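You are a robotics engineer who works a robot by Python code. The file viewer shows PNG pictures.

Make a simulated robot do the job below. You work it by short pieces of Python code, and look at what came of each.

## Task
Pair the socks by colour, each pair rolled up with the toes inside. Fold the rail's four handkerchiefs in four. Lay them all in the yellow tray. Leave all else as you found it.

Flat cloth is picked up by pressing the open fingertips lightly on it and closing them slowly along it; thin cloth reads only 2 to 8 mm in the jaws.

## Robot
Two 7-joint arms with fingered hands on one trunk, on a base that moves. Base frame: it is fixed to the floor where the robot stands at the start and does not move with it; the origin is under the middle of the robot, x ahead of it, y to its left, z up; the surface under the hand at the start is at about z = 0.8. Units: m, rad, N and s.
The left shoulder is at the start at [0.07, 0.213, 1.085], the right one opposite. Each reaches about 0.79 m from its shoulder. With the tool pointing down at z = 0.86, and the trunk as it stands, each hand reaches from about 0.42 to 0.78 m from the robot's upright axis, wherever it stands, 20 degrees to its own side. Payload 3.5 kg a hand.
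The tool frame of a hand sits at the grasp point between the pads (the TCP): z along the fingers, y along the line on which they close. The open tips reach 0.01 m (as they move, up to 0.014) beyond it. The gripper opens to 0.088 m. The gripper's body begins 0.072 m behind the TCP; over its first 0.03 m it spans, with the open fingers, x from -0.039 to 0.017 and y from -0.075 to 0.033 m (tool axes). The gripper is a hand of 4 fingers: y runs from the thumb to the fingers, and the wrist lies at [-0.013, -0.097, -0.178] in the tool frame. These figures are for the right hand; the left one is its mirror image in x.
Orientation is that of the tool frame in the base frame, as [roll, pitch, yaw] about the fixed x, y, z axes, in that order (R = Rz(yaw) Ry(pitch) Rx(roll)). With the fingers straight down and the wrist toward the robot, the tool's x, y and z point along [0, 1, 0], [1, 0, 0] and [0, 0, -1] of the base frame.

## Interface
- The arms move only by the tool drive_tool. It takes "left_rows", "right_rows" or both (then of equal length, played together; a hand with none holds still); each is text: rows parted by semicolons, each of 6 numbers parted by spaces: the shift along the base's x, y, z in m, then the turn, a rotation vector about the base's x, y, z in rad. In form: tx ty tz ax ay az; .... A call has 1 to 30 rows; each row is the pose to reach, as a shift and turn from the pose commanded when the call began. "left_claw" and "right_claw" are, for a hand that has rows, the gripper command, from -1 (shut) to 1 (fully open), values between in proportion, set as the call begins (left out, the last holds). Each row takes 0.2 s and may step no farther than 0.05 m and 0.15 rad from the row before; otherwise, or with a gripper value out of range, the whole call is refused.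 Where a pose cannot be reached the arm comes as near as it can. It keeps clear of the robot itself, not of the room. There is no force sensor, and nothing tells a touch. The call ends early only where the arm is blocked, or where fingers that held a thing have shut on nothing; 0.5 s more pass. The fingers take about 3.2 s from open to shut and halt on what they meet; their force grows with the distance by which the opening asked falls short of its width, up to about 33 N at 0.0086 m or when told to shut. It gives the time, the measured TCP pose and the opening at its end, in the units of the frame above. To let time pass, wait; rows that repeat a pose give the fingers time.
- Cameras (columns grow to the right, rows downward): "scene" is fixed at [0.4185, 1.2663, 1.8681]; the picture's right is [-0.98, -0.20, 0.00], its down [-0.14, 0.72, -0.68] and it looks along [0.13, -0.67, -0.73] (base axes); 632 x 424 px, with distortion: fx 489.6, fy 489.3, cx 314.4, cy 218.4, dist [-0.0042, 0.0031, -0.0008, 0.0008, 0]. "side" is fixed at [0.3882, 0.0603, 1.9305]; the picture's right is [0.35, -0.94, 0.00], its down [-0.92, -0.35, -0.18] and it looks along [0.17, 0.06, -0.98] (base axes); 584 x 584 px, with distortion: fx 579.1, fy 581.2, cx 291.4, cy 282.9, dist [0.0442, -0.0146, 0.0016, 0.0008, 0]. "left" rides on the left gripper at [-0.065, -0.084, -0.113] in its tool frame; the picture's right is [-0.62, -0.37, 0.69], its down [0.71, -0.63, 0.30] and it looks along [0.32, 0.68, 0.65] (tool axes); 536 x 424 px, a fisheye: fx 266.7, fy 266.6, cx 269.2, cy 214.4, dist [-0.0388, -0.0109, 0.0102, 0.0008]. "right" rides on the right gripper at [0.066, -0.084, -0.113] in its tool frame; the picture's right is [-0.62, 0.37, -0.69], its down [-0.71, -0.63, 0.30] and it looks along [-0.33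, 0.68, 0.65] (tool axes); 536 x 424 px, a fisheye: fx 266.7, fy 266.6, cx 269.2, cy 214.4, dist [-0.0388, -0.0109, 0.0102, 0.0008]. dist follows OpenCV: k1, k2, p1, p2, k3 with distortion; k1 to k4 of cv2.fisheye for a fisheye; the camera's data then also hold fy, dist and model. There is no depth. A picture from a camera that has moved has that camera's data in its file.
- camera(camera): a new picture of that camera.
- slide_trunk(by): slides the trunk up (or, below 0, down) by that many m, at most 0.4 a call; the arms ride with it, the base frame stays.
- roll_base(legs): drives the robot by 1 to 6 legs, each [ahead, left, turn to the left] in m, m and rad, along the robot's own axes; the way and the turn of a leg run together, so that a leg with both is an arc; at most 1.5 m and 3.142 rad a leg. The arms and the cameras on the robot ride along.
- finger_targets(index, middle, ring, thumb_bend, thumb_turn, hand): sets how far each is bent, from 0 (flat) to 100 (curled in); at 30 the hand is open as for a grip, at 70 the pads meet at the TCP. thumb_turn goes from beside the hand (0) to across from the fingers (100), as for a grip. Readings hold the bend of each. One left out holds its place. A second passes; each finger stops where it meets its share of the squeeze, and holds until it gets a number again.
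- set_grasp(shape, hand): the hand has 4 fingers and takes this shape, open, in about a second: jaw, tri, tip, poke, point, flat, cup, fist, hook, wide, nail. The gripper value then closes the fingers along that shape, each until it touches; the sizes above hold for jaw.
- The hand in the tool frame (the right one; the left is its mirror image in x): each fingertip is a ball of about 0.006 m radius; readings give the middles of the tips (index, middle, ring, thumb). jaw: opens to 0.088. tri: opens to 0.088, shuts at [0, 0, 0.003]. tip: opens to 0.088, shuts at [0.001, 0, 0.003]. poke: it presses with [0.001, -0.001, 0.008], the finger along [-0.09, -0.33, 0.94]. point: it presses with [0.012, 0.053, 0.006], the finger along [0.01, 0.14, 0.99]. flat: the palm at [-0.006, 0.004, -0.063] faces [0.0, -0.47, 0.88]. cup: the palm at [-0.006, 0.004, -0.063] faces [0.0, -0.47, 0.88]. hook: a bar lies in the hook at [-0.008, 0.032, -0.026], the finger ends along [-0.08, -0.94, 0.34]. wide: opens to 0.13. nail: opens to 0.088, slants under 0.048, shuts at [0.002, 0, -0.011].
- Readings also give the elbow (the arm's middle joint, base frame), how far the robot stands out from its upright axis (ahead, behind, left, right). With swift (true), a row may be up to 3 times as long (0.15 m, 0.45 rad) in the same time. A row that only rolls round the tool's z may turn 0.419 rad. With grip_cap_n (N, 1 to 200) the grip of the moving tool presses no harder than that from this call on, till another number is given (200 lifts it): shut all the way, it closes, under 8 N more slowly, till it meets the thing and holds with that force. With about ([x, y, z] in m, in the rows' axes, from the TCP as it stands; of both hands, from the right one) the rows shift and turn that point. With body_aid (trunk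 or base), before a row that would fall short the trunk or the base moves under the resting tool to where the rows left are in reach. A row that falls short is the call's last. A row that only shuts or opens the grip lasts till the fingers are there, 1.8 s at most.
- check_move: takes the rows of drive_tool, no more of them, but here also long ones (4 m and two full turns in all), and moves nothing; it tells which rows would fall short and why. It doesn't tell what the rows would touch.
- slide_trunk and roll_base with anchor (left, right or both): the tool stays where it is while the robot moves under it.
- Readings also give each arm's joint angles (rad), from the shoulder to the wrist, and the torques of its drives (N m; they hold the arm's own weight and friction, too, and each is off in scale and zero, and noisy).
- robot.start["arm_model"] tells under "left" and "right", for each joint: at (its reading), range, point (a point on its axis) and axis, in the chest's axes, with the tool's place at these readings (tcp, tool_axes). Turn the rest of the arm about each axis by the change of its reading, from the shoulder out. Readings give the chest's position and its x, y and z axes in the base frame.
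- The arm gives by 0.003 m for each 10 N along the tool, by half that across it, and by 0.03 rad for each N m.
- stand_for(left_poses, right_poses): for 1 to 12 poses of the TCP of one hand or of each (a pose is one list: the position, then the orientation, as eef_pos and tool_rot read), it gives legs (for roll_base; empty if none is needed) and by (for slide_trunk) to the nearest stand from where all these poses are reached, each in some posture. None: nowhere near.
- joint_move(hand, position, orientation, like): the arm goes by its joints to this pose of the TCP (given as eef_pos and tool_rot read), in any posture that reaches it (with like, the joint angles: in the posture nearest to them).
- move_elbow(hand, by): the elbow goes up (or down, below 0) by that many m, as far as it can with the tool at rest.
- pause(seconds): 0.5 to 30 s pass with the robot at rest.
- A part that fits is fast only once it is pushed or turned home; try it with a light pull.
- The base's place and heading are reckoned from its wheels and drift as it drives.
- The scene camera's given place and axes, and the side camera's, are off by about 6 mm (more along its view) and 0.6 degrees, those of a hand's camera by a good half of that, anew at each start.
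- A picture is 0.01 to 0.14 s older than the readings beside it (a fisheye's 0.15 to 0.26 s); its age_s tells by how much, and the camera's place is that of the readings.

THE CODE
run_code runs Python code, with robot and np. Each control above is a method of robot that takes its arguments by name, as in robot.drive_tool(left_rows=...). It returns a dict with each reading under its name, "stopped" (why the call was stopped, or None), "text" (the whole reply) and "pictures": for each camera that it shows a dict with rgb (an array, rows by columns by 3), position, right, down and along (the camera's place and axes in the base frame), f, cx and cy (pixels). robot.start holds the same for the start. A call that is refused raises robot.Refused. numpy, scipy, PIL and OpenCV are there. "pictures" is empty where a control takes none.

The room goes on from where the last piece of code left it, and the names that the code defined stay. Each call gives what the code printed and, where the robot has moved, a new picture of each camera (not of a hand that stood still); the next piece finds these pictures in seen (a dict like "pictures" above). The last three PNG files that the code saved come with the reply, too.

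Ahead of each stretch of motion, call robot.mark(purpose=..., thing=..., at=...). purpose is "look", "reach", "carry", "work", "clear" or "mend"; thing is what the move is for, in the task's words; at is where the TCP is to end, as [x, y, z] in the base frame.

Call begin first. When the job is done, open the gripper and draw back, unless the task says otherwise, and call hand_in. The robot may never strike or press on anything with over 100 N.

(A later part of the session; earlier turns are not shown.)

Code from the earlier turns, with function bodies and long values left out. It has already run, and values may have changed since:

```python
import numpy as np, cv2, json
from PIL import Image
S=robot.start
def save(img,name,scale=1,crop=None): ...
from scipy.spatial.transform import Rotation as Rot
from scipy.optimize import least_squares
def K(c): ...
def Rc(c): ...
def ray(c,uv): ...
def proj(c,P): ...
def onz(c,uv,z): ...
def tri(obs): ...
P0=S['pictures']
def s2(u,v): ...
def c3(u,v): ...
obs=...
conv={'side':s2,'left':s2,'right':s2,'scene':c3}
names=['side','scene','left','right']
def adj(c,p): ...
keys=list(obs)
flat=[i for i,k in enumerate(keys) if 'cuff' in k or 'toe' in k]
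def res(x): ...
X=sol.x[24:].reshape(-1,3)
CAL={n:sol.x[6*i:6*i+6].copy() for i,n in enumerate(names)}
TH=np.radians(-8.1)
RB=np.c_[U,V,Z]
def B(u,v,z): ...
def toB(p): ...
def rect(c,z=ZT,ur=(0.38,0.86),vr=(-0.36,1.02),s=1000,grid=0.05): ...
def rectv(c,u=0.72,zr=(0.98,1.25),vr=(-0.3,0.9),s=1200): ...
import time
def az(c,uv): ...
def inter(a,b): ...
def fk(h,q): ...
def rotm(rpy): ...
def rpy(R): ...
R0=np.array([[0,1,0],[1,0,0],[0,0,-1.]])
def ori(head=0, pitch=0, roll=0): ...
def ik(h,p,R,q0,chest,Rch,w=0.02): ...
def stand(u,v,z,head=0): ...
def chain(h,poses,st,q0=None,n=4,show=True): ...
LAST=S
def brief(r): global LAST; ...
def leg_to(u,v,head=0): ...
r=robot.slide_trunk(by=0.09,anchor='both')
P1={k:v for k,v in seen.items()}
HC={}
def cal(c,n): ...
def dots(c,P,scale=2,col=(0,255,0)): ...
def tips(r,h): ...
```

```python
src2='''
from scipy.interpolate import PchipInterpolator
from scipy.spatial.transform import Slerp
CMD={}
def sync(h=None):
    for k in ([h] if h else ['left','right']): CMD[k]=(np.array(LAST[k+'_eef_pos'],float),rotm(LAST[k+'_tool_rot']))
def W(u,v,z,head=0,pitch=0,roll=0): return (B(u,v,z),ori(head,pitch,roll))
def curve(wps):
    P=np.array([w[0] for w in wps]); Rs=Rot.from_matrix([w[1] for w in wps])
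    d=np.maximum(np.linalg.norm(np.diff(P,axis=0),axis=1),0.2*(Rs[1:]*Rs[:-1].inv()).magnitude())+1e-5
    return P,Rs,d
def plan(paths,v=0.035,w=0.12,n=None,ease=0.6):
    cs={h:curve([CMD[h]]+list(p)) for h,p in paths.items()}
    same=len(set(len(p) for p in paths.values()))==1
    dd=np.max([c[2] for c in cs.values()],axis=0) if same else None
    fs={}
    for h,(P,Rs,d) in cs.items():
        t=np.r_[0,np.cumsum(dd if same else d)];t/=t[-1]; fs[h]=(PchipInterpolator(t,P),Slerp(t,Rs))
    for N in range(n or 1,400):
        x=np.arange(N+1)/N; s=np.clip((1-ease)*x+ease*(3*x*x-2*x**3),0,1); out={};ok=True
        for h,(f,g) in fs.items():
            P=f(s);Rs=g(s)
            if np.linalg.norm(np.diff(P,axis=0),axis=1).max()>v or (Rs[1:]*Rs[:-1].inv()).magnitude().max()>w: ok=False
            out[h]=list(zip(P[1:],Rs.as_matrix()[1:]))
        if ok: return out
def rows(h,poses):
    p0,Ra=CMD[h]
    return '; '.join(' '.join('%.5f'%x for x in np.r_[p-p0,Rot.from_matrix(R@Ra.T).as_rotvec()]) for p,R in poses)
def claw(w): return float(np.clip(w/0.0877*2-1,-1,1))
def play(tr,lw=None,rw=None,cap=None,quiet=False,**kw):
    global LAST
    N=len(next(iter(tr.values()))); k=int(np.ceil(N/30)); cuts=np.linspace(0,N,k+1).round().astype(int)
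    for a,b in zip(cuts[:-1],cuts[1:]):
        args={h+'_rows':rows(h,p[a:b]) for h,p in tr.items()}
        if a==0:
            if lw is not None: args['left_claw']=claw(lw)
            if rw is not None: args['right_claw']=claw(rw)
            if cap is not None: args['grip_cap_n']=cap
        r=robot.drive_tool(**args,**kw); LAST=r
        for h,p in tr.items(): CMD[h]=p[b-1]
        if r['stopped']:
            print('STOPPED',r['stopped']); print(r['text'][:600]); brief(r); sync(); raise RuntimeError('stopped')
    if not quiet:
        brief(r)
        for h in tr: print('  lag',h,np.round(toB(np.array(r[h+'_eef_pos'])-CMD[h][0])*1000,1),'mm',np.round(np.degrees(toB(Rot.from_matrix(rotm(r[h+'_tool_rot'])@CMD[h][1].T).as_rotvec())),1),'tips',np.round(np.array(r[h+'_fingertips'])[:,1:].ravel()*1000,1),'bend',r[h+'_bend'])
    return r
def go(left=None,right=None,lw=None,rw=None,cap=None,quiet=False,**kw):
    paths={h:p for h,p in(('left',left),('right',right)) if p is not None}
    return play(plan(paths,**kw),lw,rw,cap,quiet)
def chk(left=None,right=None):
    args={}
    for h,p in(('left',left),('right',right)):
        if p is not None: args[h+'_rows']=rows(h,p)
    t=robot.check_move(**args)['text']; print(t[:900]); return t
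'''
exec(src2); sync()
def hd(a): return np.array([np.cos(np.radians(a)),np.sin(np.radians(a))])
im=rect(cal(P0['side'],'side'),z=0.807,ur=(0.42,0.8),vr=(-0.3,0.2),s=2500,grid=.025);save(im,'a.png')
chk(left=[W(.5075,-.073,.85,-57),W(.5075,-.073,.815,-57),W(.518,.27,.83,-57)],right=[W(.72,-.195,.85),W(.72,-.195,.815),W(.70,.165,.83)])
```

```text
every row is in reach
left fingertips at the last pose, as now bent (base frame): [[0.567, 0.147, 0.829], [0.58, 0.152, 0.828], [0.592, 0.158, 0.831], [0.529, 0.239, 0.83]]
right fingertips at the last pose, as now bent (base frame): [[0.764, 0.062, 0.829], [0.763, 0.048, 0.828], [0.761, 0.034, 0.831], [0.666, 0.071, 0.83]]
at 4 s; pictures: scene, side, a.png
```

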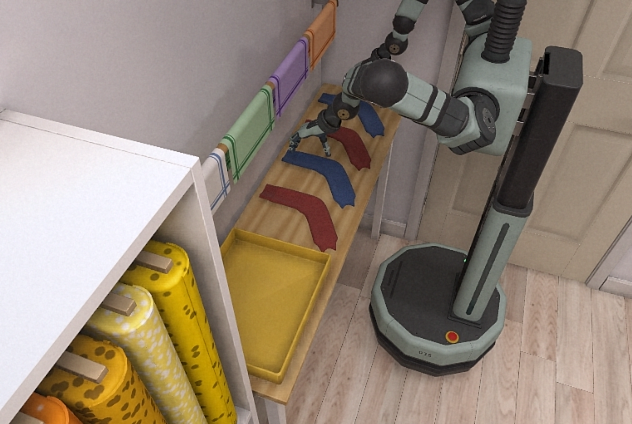

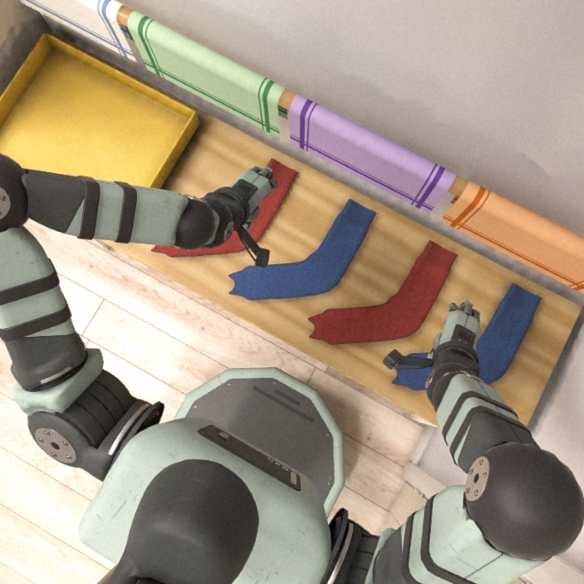

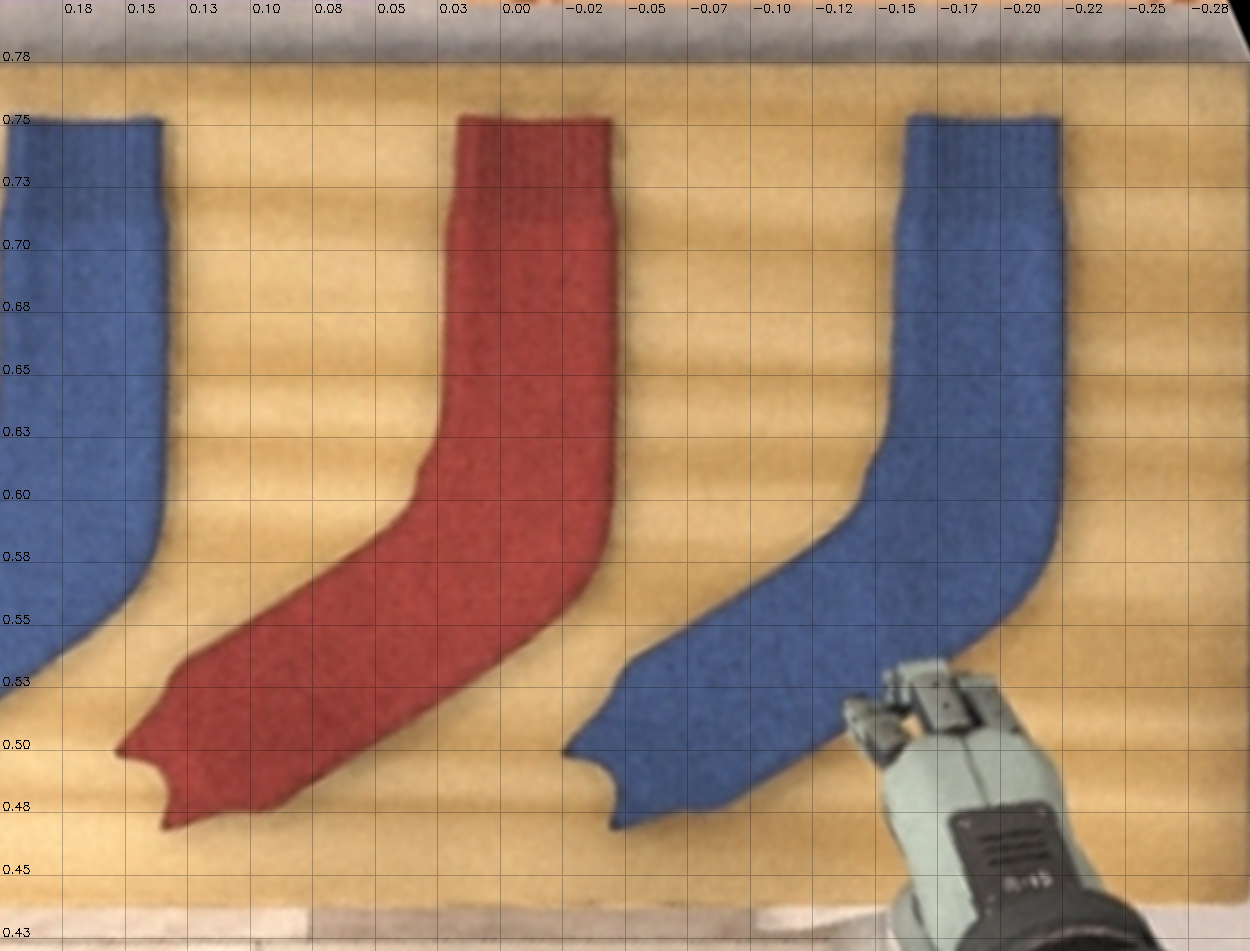

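```python
t0=time.time()
robot.mark(purpose='reach',thing='blue sock',at=B(.718,-.191,.835).tolist())
r=go(left=[W(.53,.03,.91,-42),W(.507,-.076,.84,-57)],right=[W(.68,-.165,.90),W(.718,-.191,.84)],lw=.04,rw=.04,v=.045)
print(time.time()-t0, r['left_joint torques'],r['right_joint torques'])
print(r['left_fingertips'],r['right_fingertips'])
```

```text
t 7.7 stopped None
  left uvz [ 0.5065 -0.0768  0.8406] head/pitch/roll [-56.9   0.1   0.2] w 0.0406 q [ 1.74 -0.28  1.03  1.65  0.58  0.4  -0.71] elb [0.48 0.23 1.21]
  right uvz [ 0.7172 -0.1916  0.8411] head/pitch/roll [-0.2  0.   0.2] w 0.0403 q [ 2.05  0.34 -0.06  1.61 -0.11  0.2  -0.34] elb [ 0.47 -0.19  1.28]
  lag left [-0.5 -0.8  0.6] mm [ 0.2 -0.1  0.1] tips [ 25.8   2.4  26.1   2.6  27.    0.2 -26.9   2.1] bend [52.0, 52.0, 52.0, 52.0, 100.0]
  lag right [-0.8 -0.6  1.1] mm [ 0.2  0.  -0.2] tips [ 25.5   2.6  25.5   2.5  25.2  -0.1 -25.9   2. ] bend [52.0, 52.0, 52.0, 52.0, 100.0]
4.616170644760132 [11.99, 1.61, 6.66, -0.82, -0.35, 0.53, 0.05] [13.89, -2.36, 0.39, -2.74, -0.21, 0.43, 0.1]
[[-0.0051, 0.0258, 0.0024], [0.0096, 0.0261, 0.0026], [0.0233, 0.027, 0.0002], [0.0002, -0.0269, 0.0021]] [[0.0049, 0.0255, 0.0026], [-0.0089, 0.0255, 0.0025], [-0.0226, 0.0252, -0.0001], [0.0001, -0.0259, 0.002]]
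at 8 s; pictures: scene, right, left, side
```

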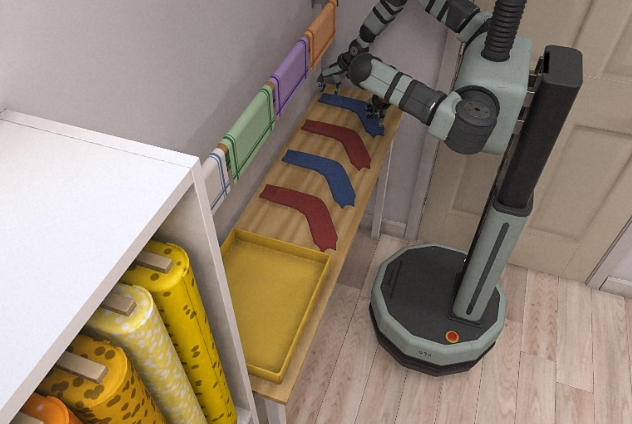

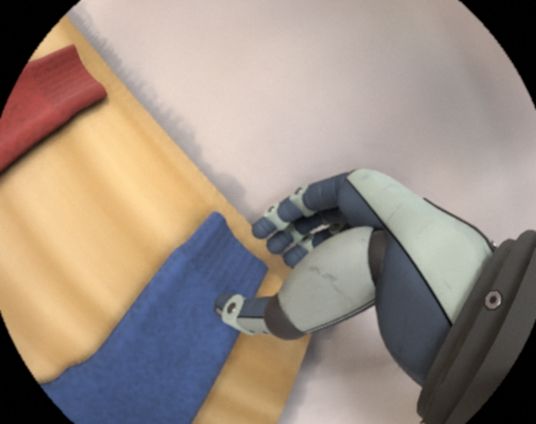

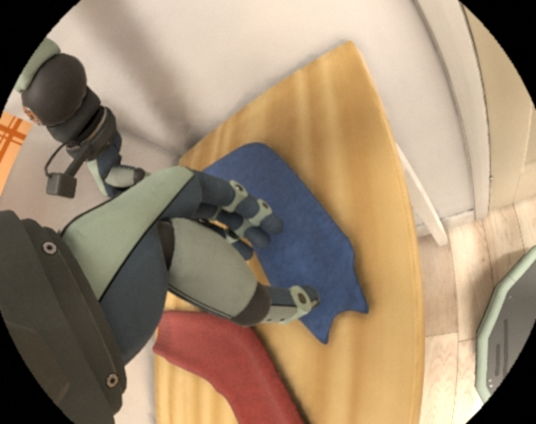

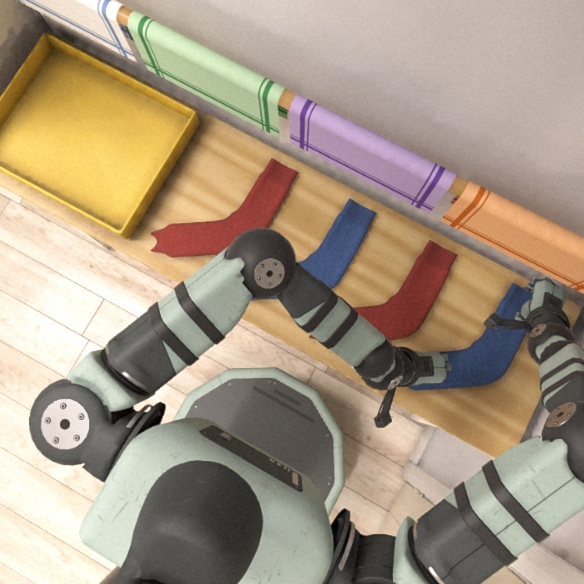

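```python
P2=dict(seen);R2=LAST
for n,f in(('left','a.png'),('right','b.png')):
    save(dots(cal(P2[n],n),np.vstack([X,tips(LAST,n)]),3),f)
```

```text
at 8 s; pictures: a.png, b.png
```

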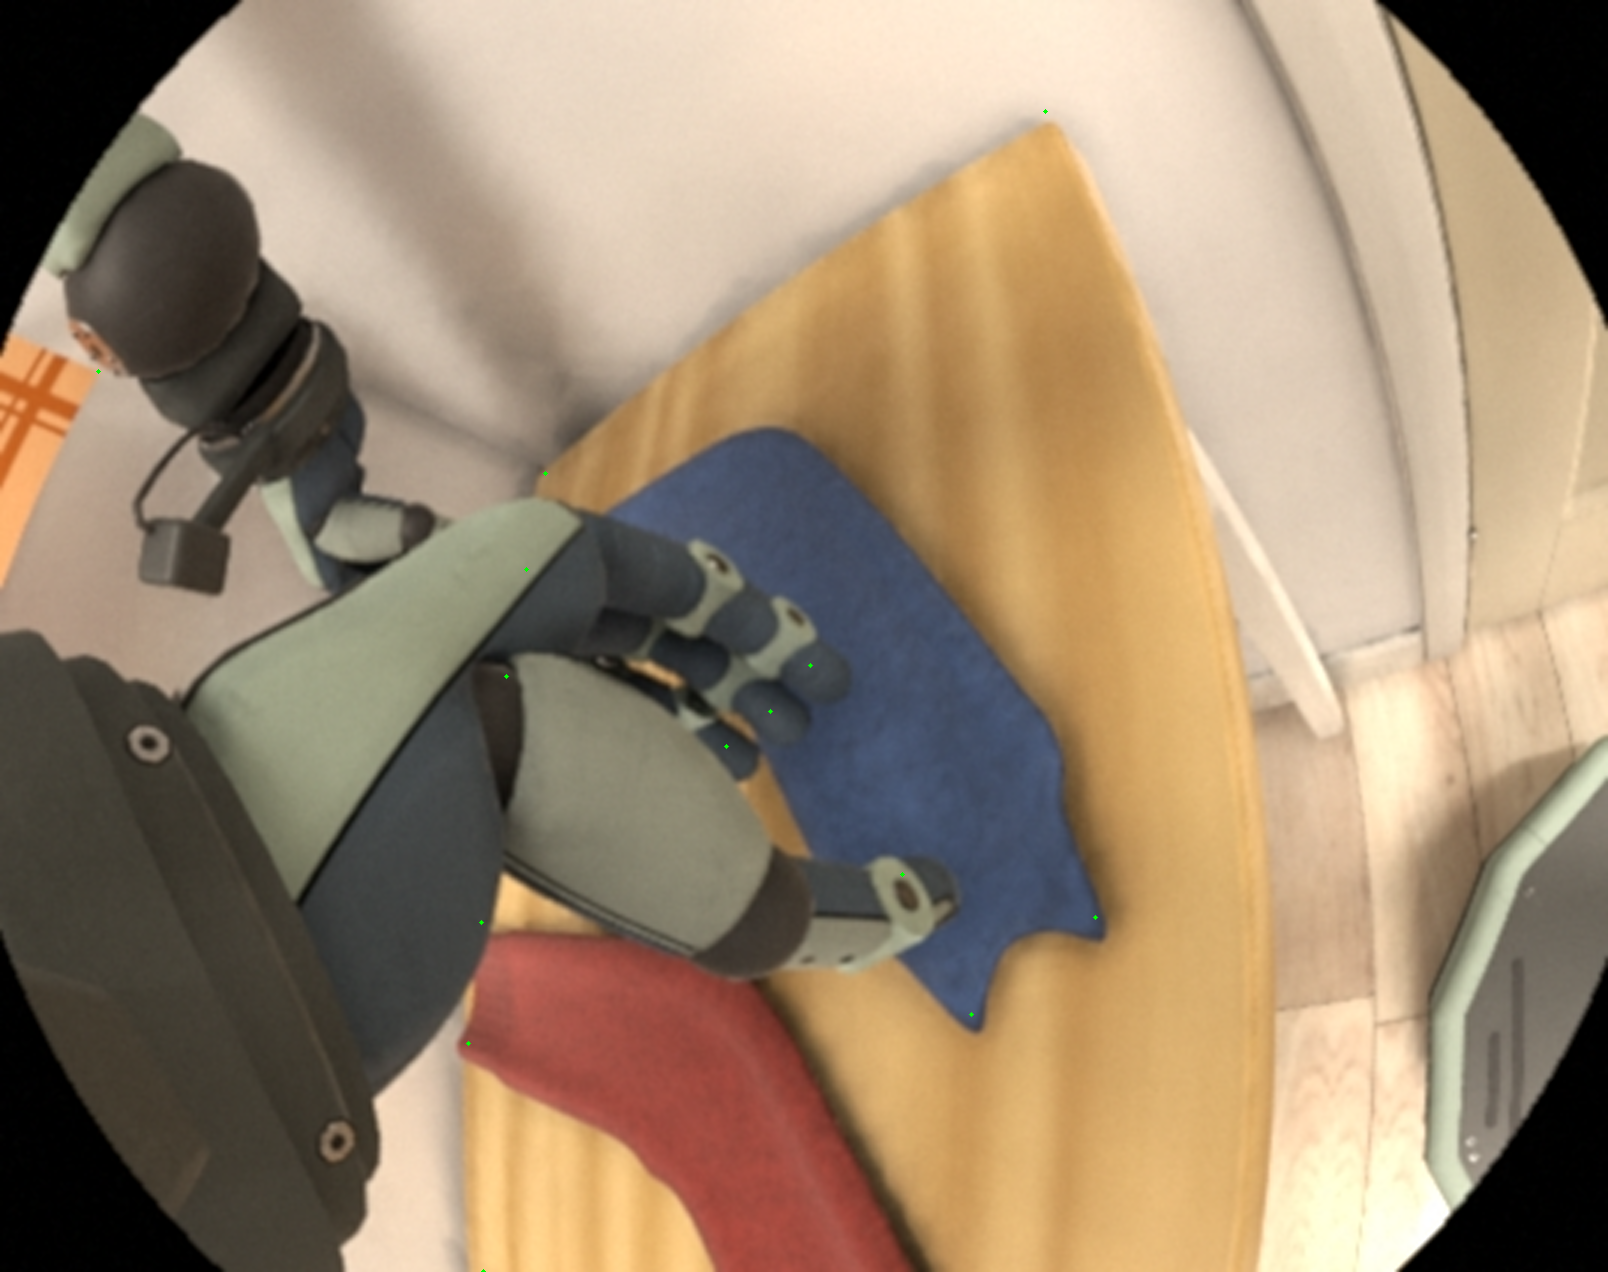

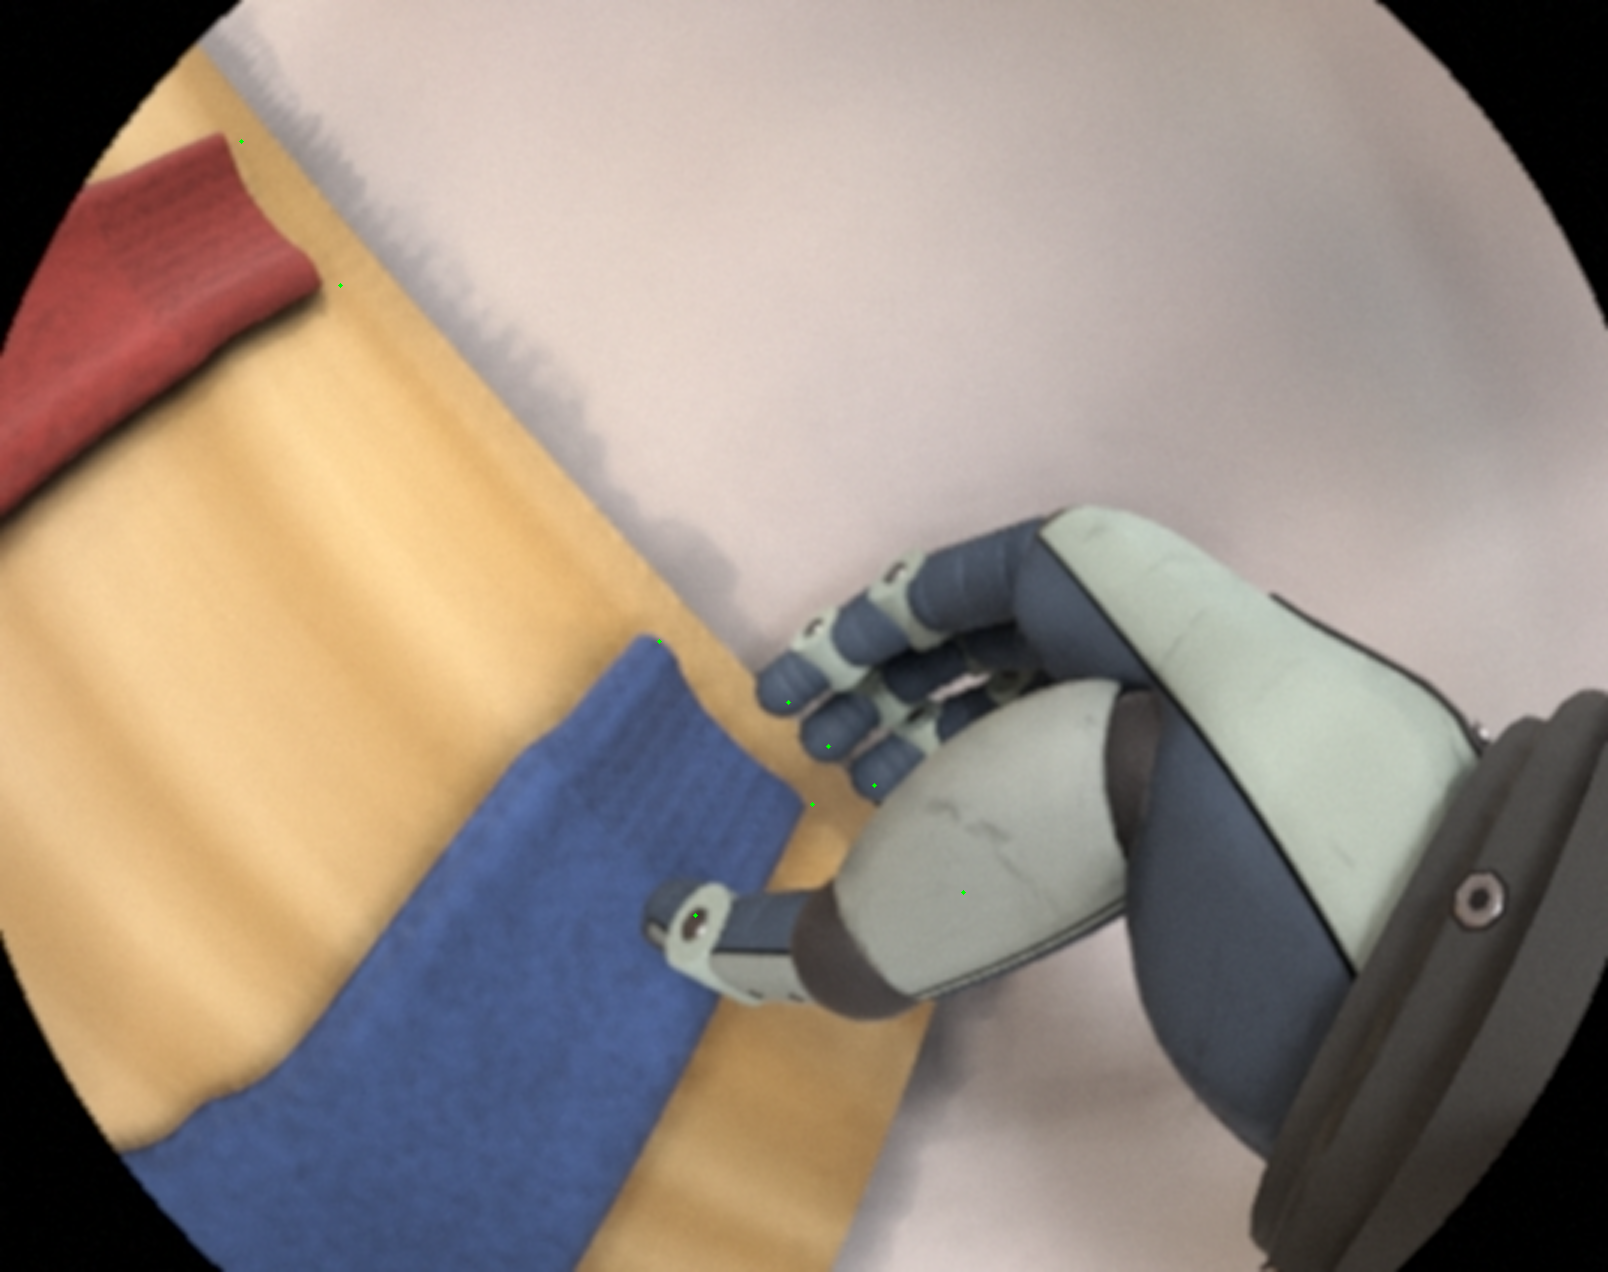

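```python
def sN(k): return lambda u,v:((u+.5)/k-.5,(v+.5)/k-.5)
views=[]
for n in names: views.append((n,P0[n],{k:conv[n](*o[n]) for k,o in obs.items() if n in o and k not in('greenBR','purBL','orBR','rail_wg','rail_gp')}))
f=sN(2.5)
views.append(('left',P1['left'],{k:f(*p) for k,p in dict(r1cuffL=(732,585),r1cuffR=(804,516),b1cuffL=(941,349),b1cuffR=(1010,281),r2cuffL=(1110,149),r2cuffR=(1153,101),b1toeA=(1056,927),b1toeB=(1126,954),greenBR=(397,373),purBL=(417,311)).items()}))
views.append(('right',P1['right'],{k:f(*p) for k,p in dict(b1cuffL=(325,134),b1cuffR=(372,204),r2cuffL=(510,350),r2cuffR=(573,435),b2cuffL=(708,584),b2toeA=(224,790),b2toeB=(222,883),orBL=(824,11)).items()}))
f=sN(3)
views.append(('left',P2['left'],{k:f(*p) for k,p in dict(b2toeA=(977,1033),b2toeB=(1104,940),benchNR=(1053,121),r2cuffL=(459,1048)).items()}))
views.append(('right',P2['right'],{k:f(*p) for k,p in dict(r2cuffL=(223,132),r2cuffR=(322,285),b2cuffL=(648,633),b2cuffR=(805,801)).items()}))
views[0][2].update({k:s2(*obs[k]['side']) for k in('greenBR','purBL','rail_wg','rail_gp')});views[2][2].update({k:s2(*obs[k]['left']) for k in('greenBR','purBL','rail_wg','rail_gp')})
views[3][2]['orBR']=s2(*obs['orBR']['right'])
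f=sN(2.5);g=sN(3)
tipobs=[('left',P0['left'],tips(S,'left'),[f(653,507),f(624,543),f(586,572),f(820,843)]),('right',P0['right'],tips(S,'right'),[f(686,513),f(718,551),f(757,582),f(513,872)]),
('left',P2['left'],tips(R2,'left'),[g(823,677),g(783,718),g(737,758),g(927,889)]),('right',P2['right'],tips(R2,'right'),[g(782,690),g(826,735),g(874,775),g(676,911)])]
def mount(c,m):
    Rr=Rc(c); return adj(c,np.r_[Rr.T@m[:3],Rr.T@m[3:]])
nv=len(views)
def unpack(x):
    return x[:24].reshape(4,6),x[24:30].reshape(2,3),x[30:30+6*(nv-2)].reshape(-1,6),x[30+6*(nv-2):].reshape(-1,3)
def res(x,verbose=False):
    M,A,E,Xp=unpack(x); r=[]
    for i,(n,c,o) in enumerate(views):
        j=names.index(n)
        cc=adj(c,M[j]) if j<2 else adj(mount(c,M[j]),E[i-2]+np.r_[A[j-2],0,0,0])
        ks=list(o); e=proj(cc,Xp[[keys.index(k) for k in ks]])-np.array([o[k] for k in ks]); r+=list(e.ravel()/(0.7 if i<4 else 1.0))
        if verbose: print(n,np.round(np.abs(e).max(),1),end=' ')
    for n,c,T,uv in tipobs:
        e=proj(mount(c,M[names.index(n)]),T)-np.array(uv); r+=list((e/np.array([.7,.7,.7,1.5])[:,None]).ravel())
        if verbose: print('tip',np.round(e,1).tolist())
    r+=list((M[:2]/([.005]*3+[.007]*3)).ravel())+list((M[2:]/([.003]*3+[.004]*3)).ravel())+list(A.ravel()/.002)+list((E/([.0015]*3+[.004]*3)).ravel())
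    z=Xp[flat,2]; r+=list((z-z.mean())/0.002); r+=list((Xp-X).ravel()/0.05)
    return np.array(r)
sol2=least_squares(res,np.r_[np.zeros(30+6*(nv-2)),X.ravel()],loss='soft_l1',x_scale=0.01)
res(sol2.x,True);M,A,E,X2=unpack(sol2.x);print(sol2.cost);print(M);print(A);print(E)
for j,k in enumerate(keys): print(k,toB(X2[j]))
```

```text
side 2.5 scene 1.9 left 1.0 right 0.9 left 0.9 right 1.1 left 1.4 right 1.0 tip [[-0.3, -0.1], [0.2, 0.7], [0.9, 1.0], [1.2, -2.8]]
tip [[1.1, -0.1], [-0.6, 0.0], [0.6, -0.7], [1.6, -4.0]]
tip [[0.4, -1.5], [-0.5, 0.6], [-0.7, -0.6], [-1.7, 0.8]]
tip [[-0.3, -0.0], [-0.6, 0.3], [-0.5, 0.7], [1.9, 0.9]]
56.065629719198924
[[-0.005   0.0037 -0.0011 -0.0003  0.001  -0.0006]
 [ 0.0012  0.0002 -0.0025  0.0048  0.0002  0.0067]
 [-0.0023  0.0015  0.0027 -0.0051  0.0108  0.0014]
 [ 0.0048  0.0003  0.0102  0.0019 -0.0075  0.0032]]
[[-0.0009 -0.0016 -0.0008]
 [ 0.0013  0.0008  0.0019]]
[[-0.0007  0.0001  0.0007  0.0004  0.0056 -0.0018]
 [-0.0011  0.0011  0.0008  0.0022  0.0012  0.0031]
 [-0.0003 -0.0008 -0.001  -0.0003  0.0015 -0.0014]
 [ 0.0006  0.     -0.      0.0043 -0.0007  0.0001]
 [ 0.0004 -0.0001 -0.0002  0.0004  0.0014  0.0013]
 [ 0.0011 -0.0005  0.0001 -0.0002 -0.0011 -0.0019]]
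r1cuffL [0.7555 0.3728 0.8087]
r1cuffR [0.7547 0.3144 0.8057]
r1toeA [0.5014 0.5095 0.8045]
r1toeB [0.4709 0.4903 0.8047]
b1cuffL [0.7573 0.1933 0.8091]
b1cuffR [0.7551 0.1348 0.805 ]
b1toeA [0.501  0.331  0.8051]
b1toeB [0.4704 0.3119 0.8058]
r2cuffL [0.7564 0.0137 0.8095]
r2cuffR [ 0.7559 -0.0455  0.8042]
r2toeA [0.5015 0.1526 0.8034]
r2toeB [0.4707 0.133  0.8051]
b2cuffL [ 0.7573 -0.1656  0.8061]
b2cuffR [ 0.7566 -0.2252  0.8052]
b2toeA [ 0.5007 -0.027   0.8048]
b2toeB [ 0.4706 -0.0457  0.8062]
trayFR [0.7532 0.5475 0.8466]
trayNR [0.4683 0.5447 0.848 ]
benchFR [ 0.7842 -0.3047  0.7931]
benchNR [ 0.4435 -0.3035  0.7977]
greenBR [0.714  0.327  1.0454]
purBL [0.711  0.3054 1.0504]
orBL [0.7091 0.0336 1.0481]
orBR [ 0.7093 -0.2114  1.0452]
rail_wg [0.7207 0.5906 1.1564]
rail_gp [0.7223 0.3191 1.158 ]
rail_po [0.7165 0.0485 1.1734]
at 8 s; pictures: none, as the robot has not moved
```

```python
X=X2.copy();CAL['side']=M[0].copy();CAL['scene']=M[1].copy();HC={'left':M[2].copy(),'right':M[3].copy()};ZT=0.800
def zoom(names_=('left','right'),k=2.2,box=None,name='z.png',pics=None):
    pics=pics or seen; ims=[]
    for n in names_:
        b={'left':(200,110,470,410),'right':(66,110,336,410)}[n] if box is None else box
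        ims.append(cv2.resize(pics[n]['rgb'][b[1]:b[3],b[0]:b[2]],None,fx=k,fy=k,interpolation=cv2.INTER_CUBIC))
    Image.fromarray(np.hstack(ims)).save(name)
robot.mark(purpose='reach',thing='blue sock',at=B(.720,-.193,.811).tolist())
r=go(left=[W(.5095,-.0755,.8115,-57)],right=[W(.720,-.193,.810)],v=.01)
print(r['left_joint torques'],r['right_joint torques'])
zoom(pics=r['pictures'],k=2.6) if 'left' in r['pictures'] else print(r['pictures'].keys())
```

```text
t 8.9 stopped None
  left uvz [ 0.5091 -0.0767  0.8128] head/pitch/roll [-56.9   0.1   0.2] w 0.0405 q [ 1.62 -0.27  1.01  1.58  0.55  0.44 -0.81] elb [0.49 0.23 1.18]
  right uvz [ 0.7195 -0.1935  0.8109] head/pitch/roll [-0.2  0.   0.2] w 0.0403 q [ 1.94  0.34 -0.04  1.53 -0.13  0.23 -0.34] elb [ 0.48 -0.19  1.25]
  lag left [-0.4 -1.2  1.3] mm [ 0.2 -0.1  0.1] tips [ 25.8   2.4  26.1   2.6  27.    0.2 -26.9   2.1] bend [52.0, 52.0, 52.0, 52.0, 100.0]
  lag right [-0.5 -0.5  0.9] mm [ 0.2  0.  -0.2] tips [ 25.5   2.6  25.5   2.5  25.2  -0.1 -25.9   2. ] bend [52.0, 52.0, 52.0, 52.0, 100.0]
[11.25, 0.96, 6.36, -0.37, -0.47, 0.35, 0.03] [13.91, -2.2, 0.13, -2.63, -0.21, 0.41, 0.11]
dict_keys([])
at 9 s; pictures: scene, right, left, side
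```

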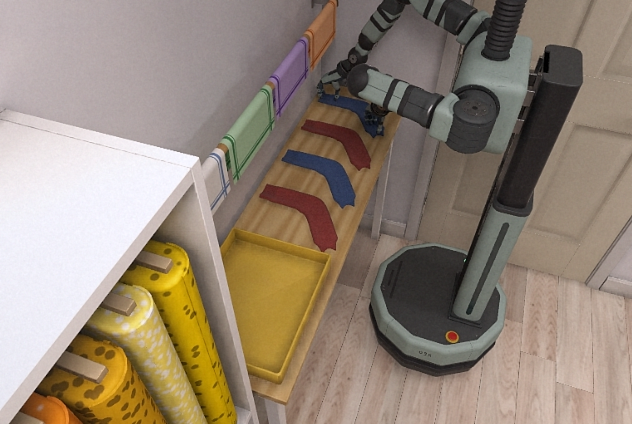

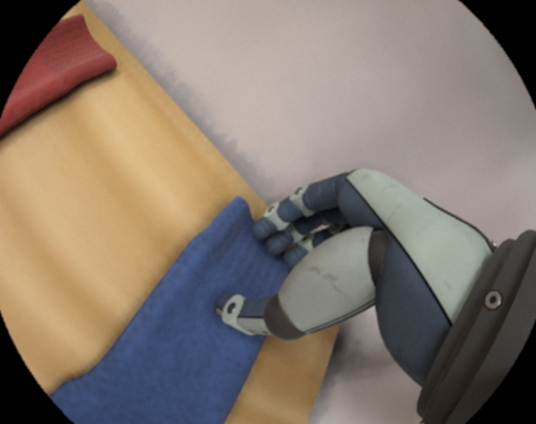

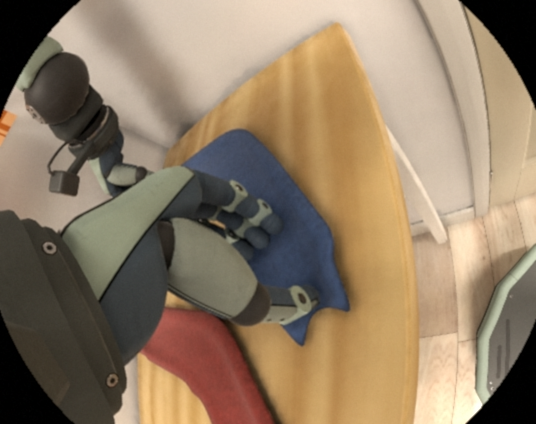

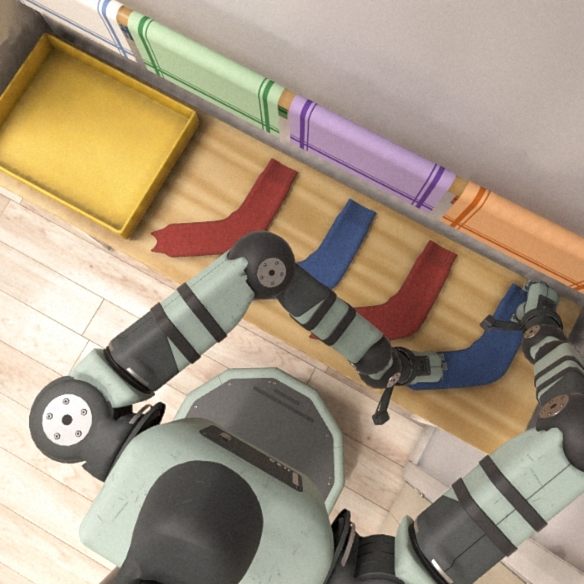

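```python
r=go(left=[W(.5095,-.0755,.8085,-57)],right=[W(.720,-.193,.8075)],v=.01)
print(r['left_joint torques'],r['right_joint torques'])
```

```text
t 9.6 stopped None
  left uvz [ 0.5093 -0.0767  0.812 ] head/pitch/roll [-56.8  -0.2   0.2] w 0.0403 q [ 1.62 -0.27  1.01  1.58  0.54  0.44 -0.81] elb [0.49 0.23 1.17]
  right uvz [ 0.719  -0.1933  0.8095] head/pitch/roll [-0.1  0.   0.2] w 0.0403 q [ 1.93  0.34 -0.04  1.53 -0.13  0.23 -0.34] elb [ 0.48 -0.19  1.25]
  lag left [-0.2 -1.2  3.5] mm [-0.  -0.3  0.2] tips [ 25.    3.3  26.1   2.6  27.    0.2 -26.9   2.1] bend [52.0, 52.0, 52.0, 51.0, 100.0]
  lag right [-1.  -0.3  2. ] mm [ 0.2  0.  -0.1] tips [ 25.5   2.6  25.5   2.5  25.2  -0.1 -25.9   2. ] bend [52.0, 52.0, 52.0, 52.0, 100.0]
[9.43, 0.32, 4.52, 0.22, -0.17, -0.14, -0.02] [12.99, -1.12, 0.08, -2.65, -0.31, 0.18, 0.08]
at 10 s; pictures: scene, side
```

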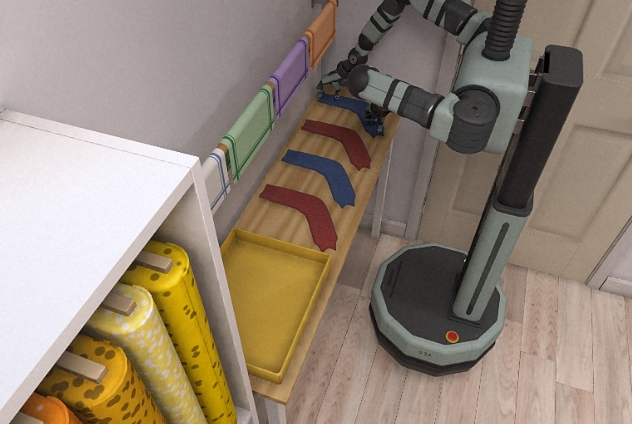

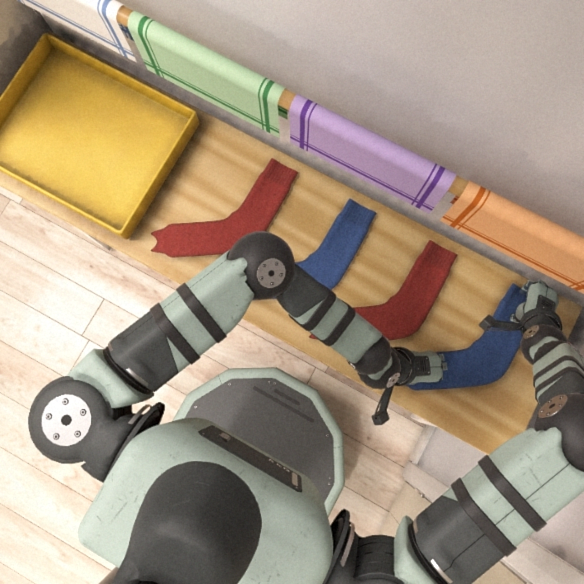

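```python
def lin(h,pose,n,hold=0):
    p0,Ra=CMD[h];p1,Rb=pose;rv=Rot.from_matrix(Rb@Ra.T).as_rotvec()
    return [(p0+(p1-p0)*t,Rot.from_rotvec(rv*t).as_matrix()@Ra) for t in list(np.arange(1,n+1)/n)+[1]*hold]
def snap(ns=('left','right')):
    return {n:robot.camera(camera=n)['pictures'][n] for n in ns}
a=np.array([.5095,-.0755])+.016*hd(-57)
robot.mark(purpose='reach',thing='blue sock',at=B(.704,-.193,.808).tolist())
r=play({'left':lin('left',W(*a,.810,-57),7,2),'right':lin('right',W(.704,-.193,.808),7,2)},lw=0,rw=0)
zoom(pics=snap(),k=2.6)
```

```text
t 11.9 stopped None
  left uvz [ 0.5177 -0.0906  0.8132] head/pitch/roll [-56.8  -0.    0.2] w 0.0 q [ 1.57 -0.28  1.06  1.49  0.59  0.41 -0.88] elb [0.48 0.23 1.16]
  right uvz [ 0.7033 -0.1932  0.8102] head/pitch/roll [-0.1  0.   0.2] w 0.0 q [ 1.96  0.35 -0.06  1.6  -0.14  0.27 -0.36] elb [ 0.48 -0.19  1.26]
  lag left [-0.5 -1.6  3.2] mm [ 0.1 -0.2  0.2] tips [ 3.9  3.3  2.6  3.9 -0.8  1.2 -7.6  4.3] bend [69.0, 71.0, 72.0, 70.0, 100.0]
  lag right [-0.7 -0.2  2.2] mm [ 0.2  0.  -0.1] tips [ 0.9  3.6  1.5  4.1 -0.1  0.1 -9.7  4. ] bend [70.0, 71.0, 72.0, 70.0, 100.0]
at 12 s; pictures: scene, right, left, side, z.png
```

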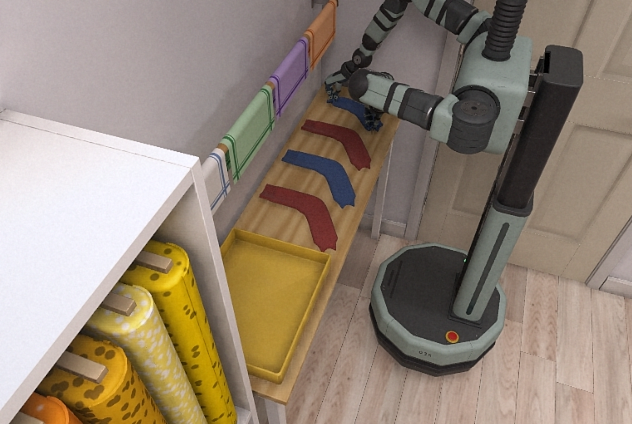

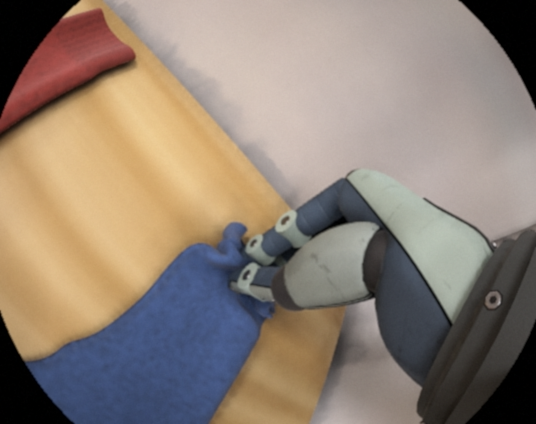

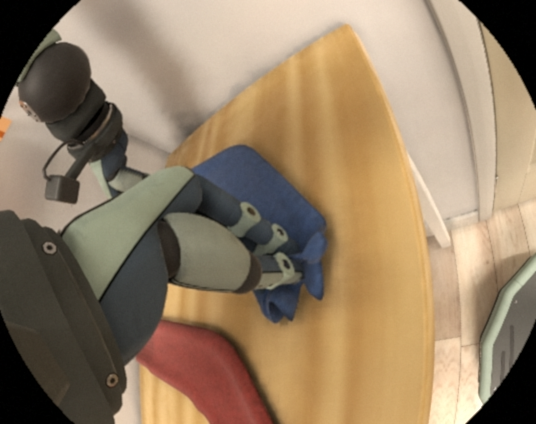

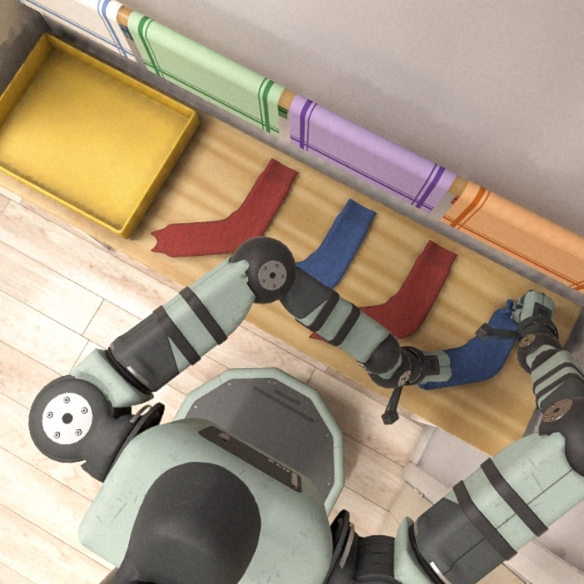

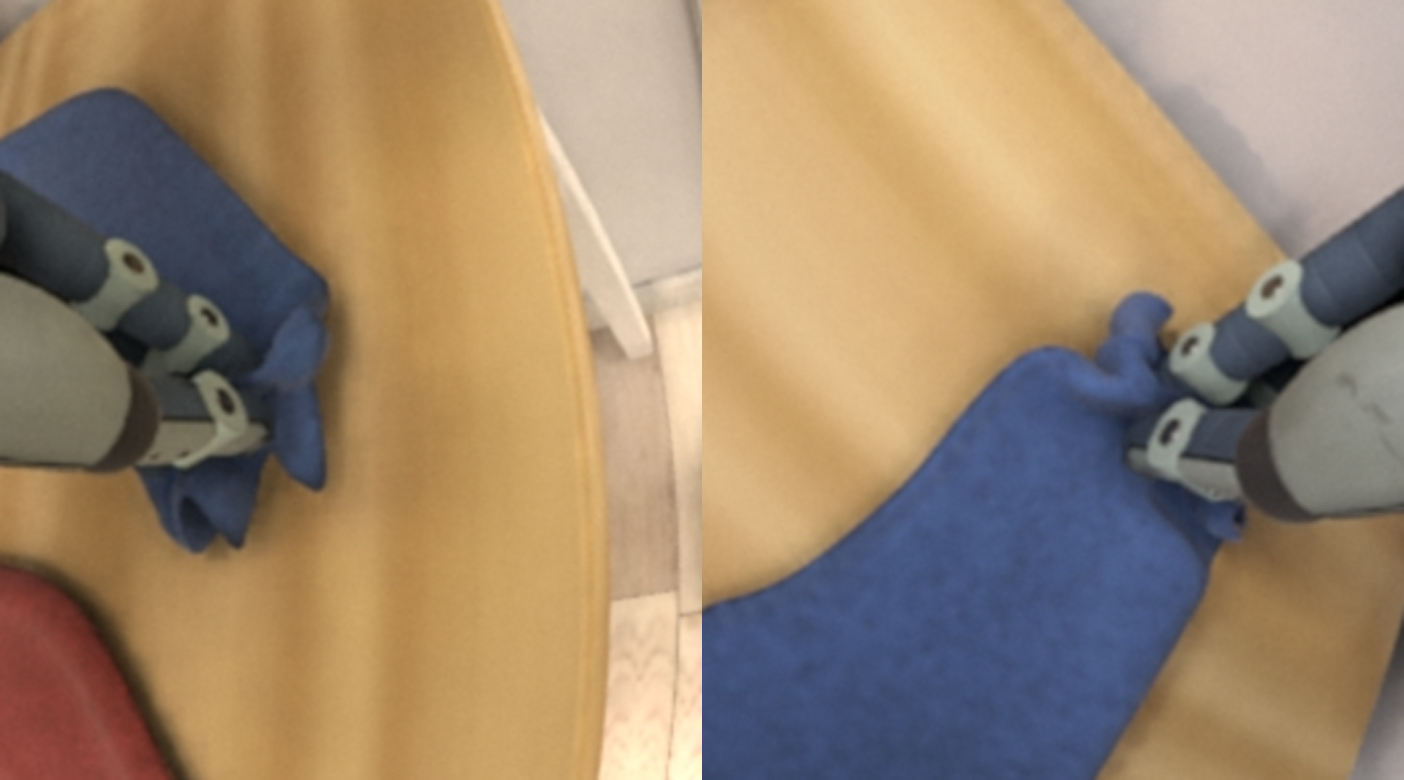

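```python
aL=np.array([.5095,-.0755])+.016*hd(-57); aR=np.array([.704,-.193])
robot.mark(purpose='carry',thing='blue sock',at=B(.704,-.13,.90).tolist())
r=go(left=[W(aL[0]+.001,aL[1]+.004,.86,-57),W(aL[0]+.002,aL[1]+.06,.90,-57)],right=[W(aR[0]-.001,aR[1]+.006,.86),W(aR[0]-.002,aR[1]+.063,.90)],v=.025)
zoom(pics=snap(),k=2.6)
```

```text
t 14.4 stopped None
  left uvz [ 0.5198 -0.0303  0.9012] head/pitch/roll [-56.9   0.2   0.2] w 0.0 q [ 1.8  -0.04  1.21  1.84  0.74  0.38 -0.75] elb [0.5  0.29 1.23]
  right uvz [ 0.7009 -0.1303  0.901 ] head/pitch/roll [-0.3 -0.   0.2] w 0.0 q [ 2.26  0.21  0.    1.83  0.02  0.22 -0.2 ] elb [ 0.45 -0.15  1.34]
  lag left [-0.5 -1.3  1.2] mm [ 0.3 -0.1  0.1] tips [ 2.3  4.2  2.6  3.5 -0.8  1.2 -3.6  2.7] bend [70.0, 71.0, 72.0, 70.0, 100.0]
  lag right [-1.1 -0.3  1. ] mm [ 0.2 -0.  -0.3] tips [ 2.5  4.1 -1.1  2.9 -2.2 -0.2 -6.   4.1] bend [69.0, 72.0, 72.0, 70.0, 100.0]
at 15 s; pictures: scene, right, left, side, z.png
```

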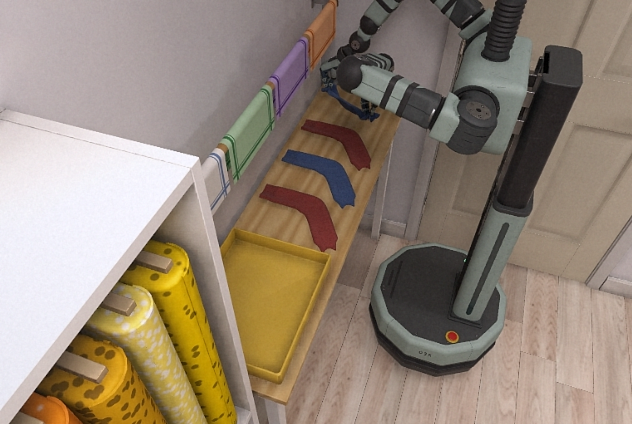

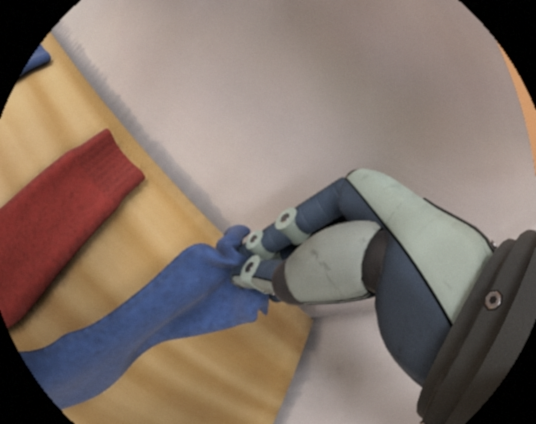

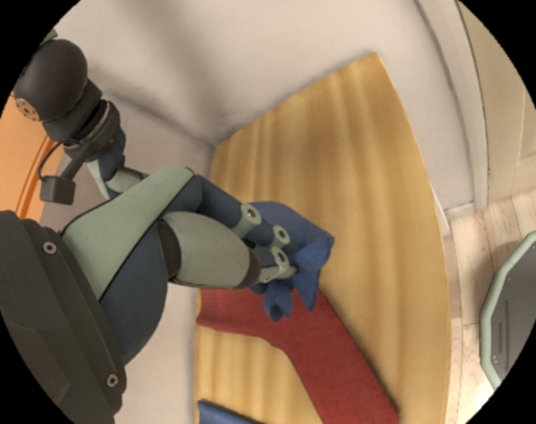

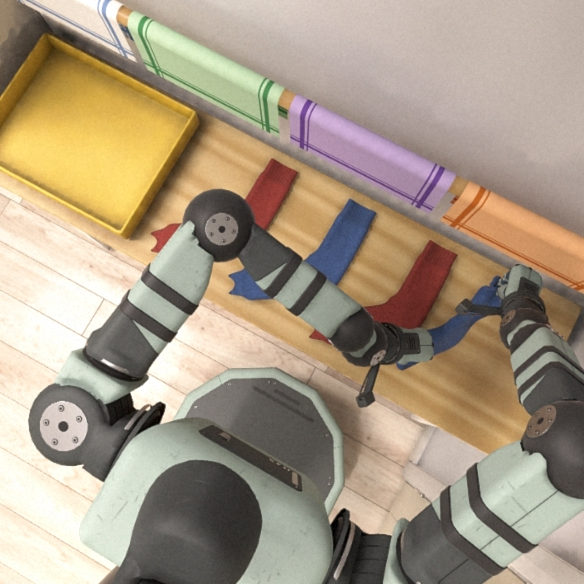

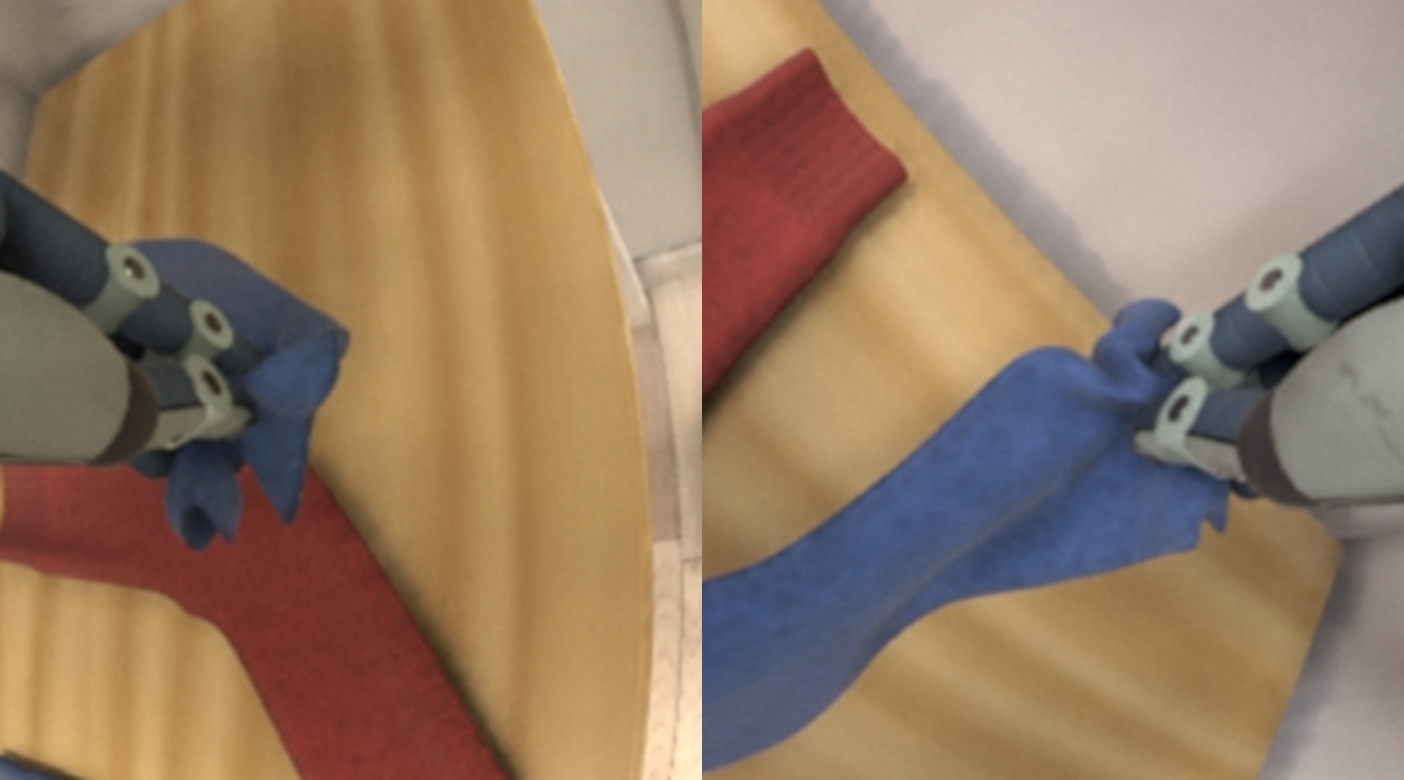

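```python
nrm=np.array([.488,.873]);DV=np.array([0,.3585])
def laypath(a,head,dz=0):
    t=a+DV
    return [W(*(t-.085*nrm-[-.02,.04]),.905,head),W(*(t-.062*nrm),.885,head),W(*(t-.025*nrm),.852,head),W(*t,.822+dz,head)]
robot.mark(purpose='carry',thing='blue sock',at=B(*(aR+DV),.82).tolist())
r=go(left=laypath(aL,-57),right=laypath(aR,0,-.002),v=.025)
zoom(pics=snap(),k=2.6)
```

```text
t 19.5 stopped None
  left uvz [0.5179 0.2712 0.8229] head/pitch/roll [-56.8  -0.1   0. ] w 0.0 q [ 1.66  1.03  0.88  2.2   0.35  0.29 -1.7 ] elb [0.38 0.58 1.17]
  right uvz [0.7033 0.1644 0.8209] head/pitch/roll [-0.3  0.1  0.2] w 0.0 q [ 1.77 -0.26  0.69  1.28  0.74  0.22  0.08] elb [0.49 0.   1.21]
  lag left [-0.4  1.6  0.9] mm [-0.1 -0.   0.2] tips [ 2.5  3.7  5.5  4.3 -0.8  1.2 -2.5  3.8] bend [70.0, 70.0, 72.0, 70.0, 100.0]
  lag right [-0.7 -1.1  0.9] mm [ 0.2  0.1 -0.3] tips [ 2.5  4.1 -1.1  2.9 -2.2 -0.2 -6.   4.1] bend [69.0, 72.0, 72.0, 70.0, 100.0]
at 20 s; pictures: scene, right, left, side, z.png
```

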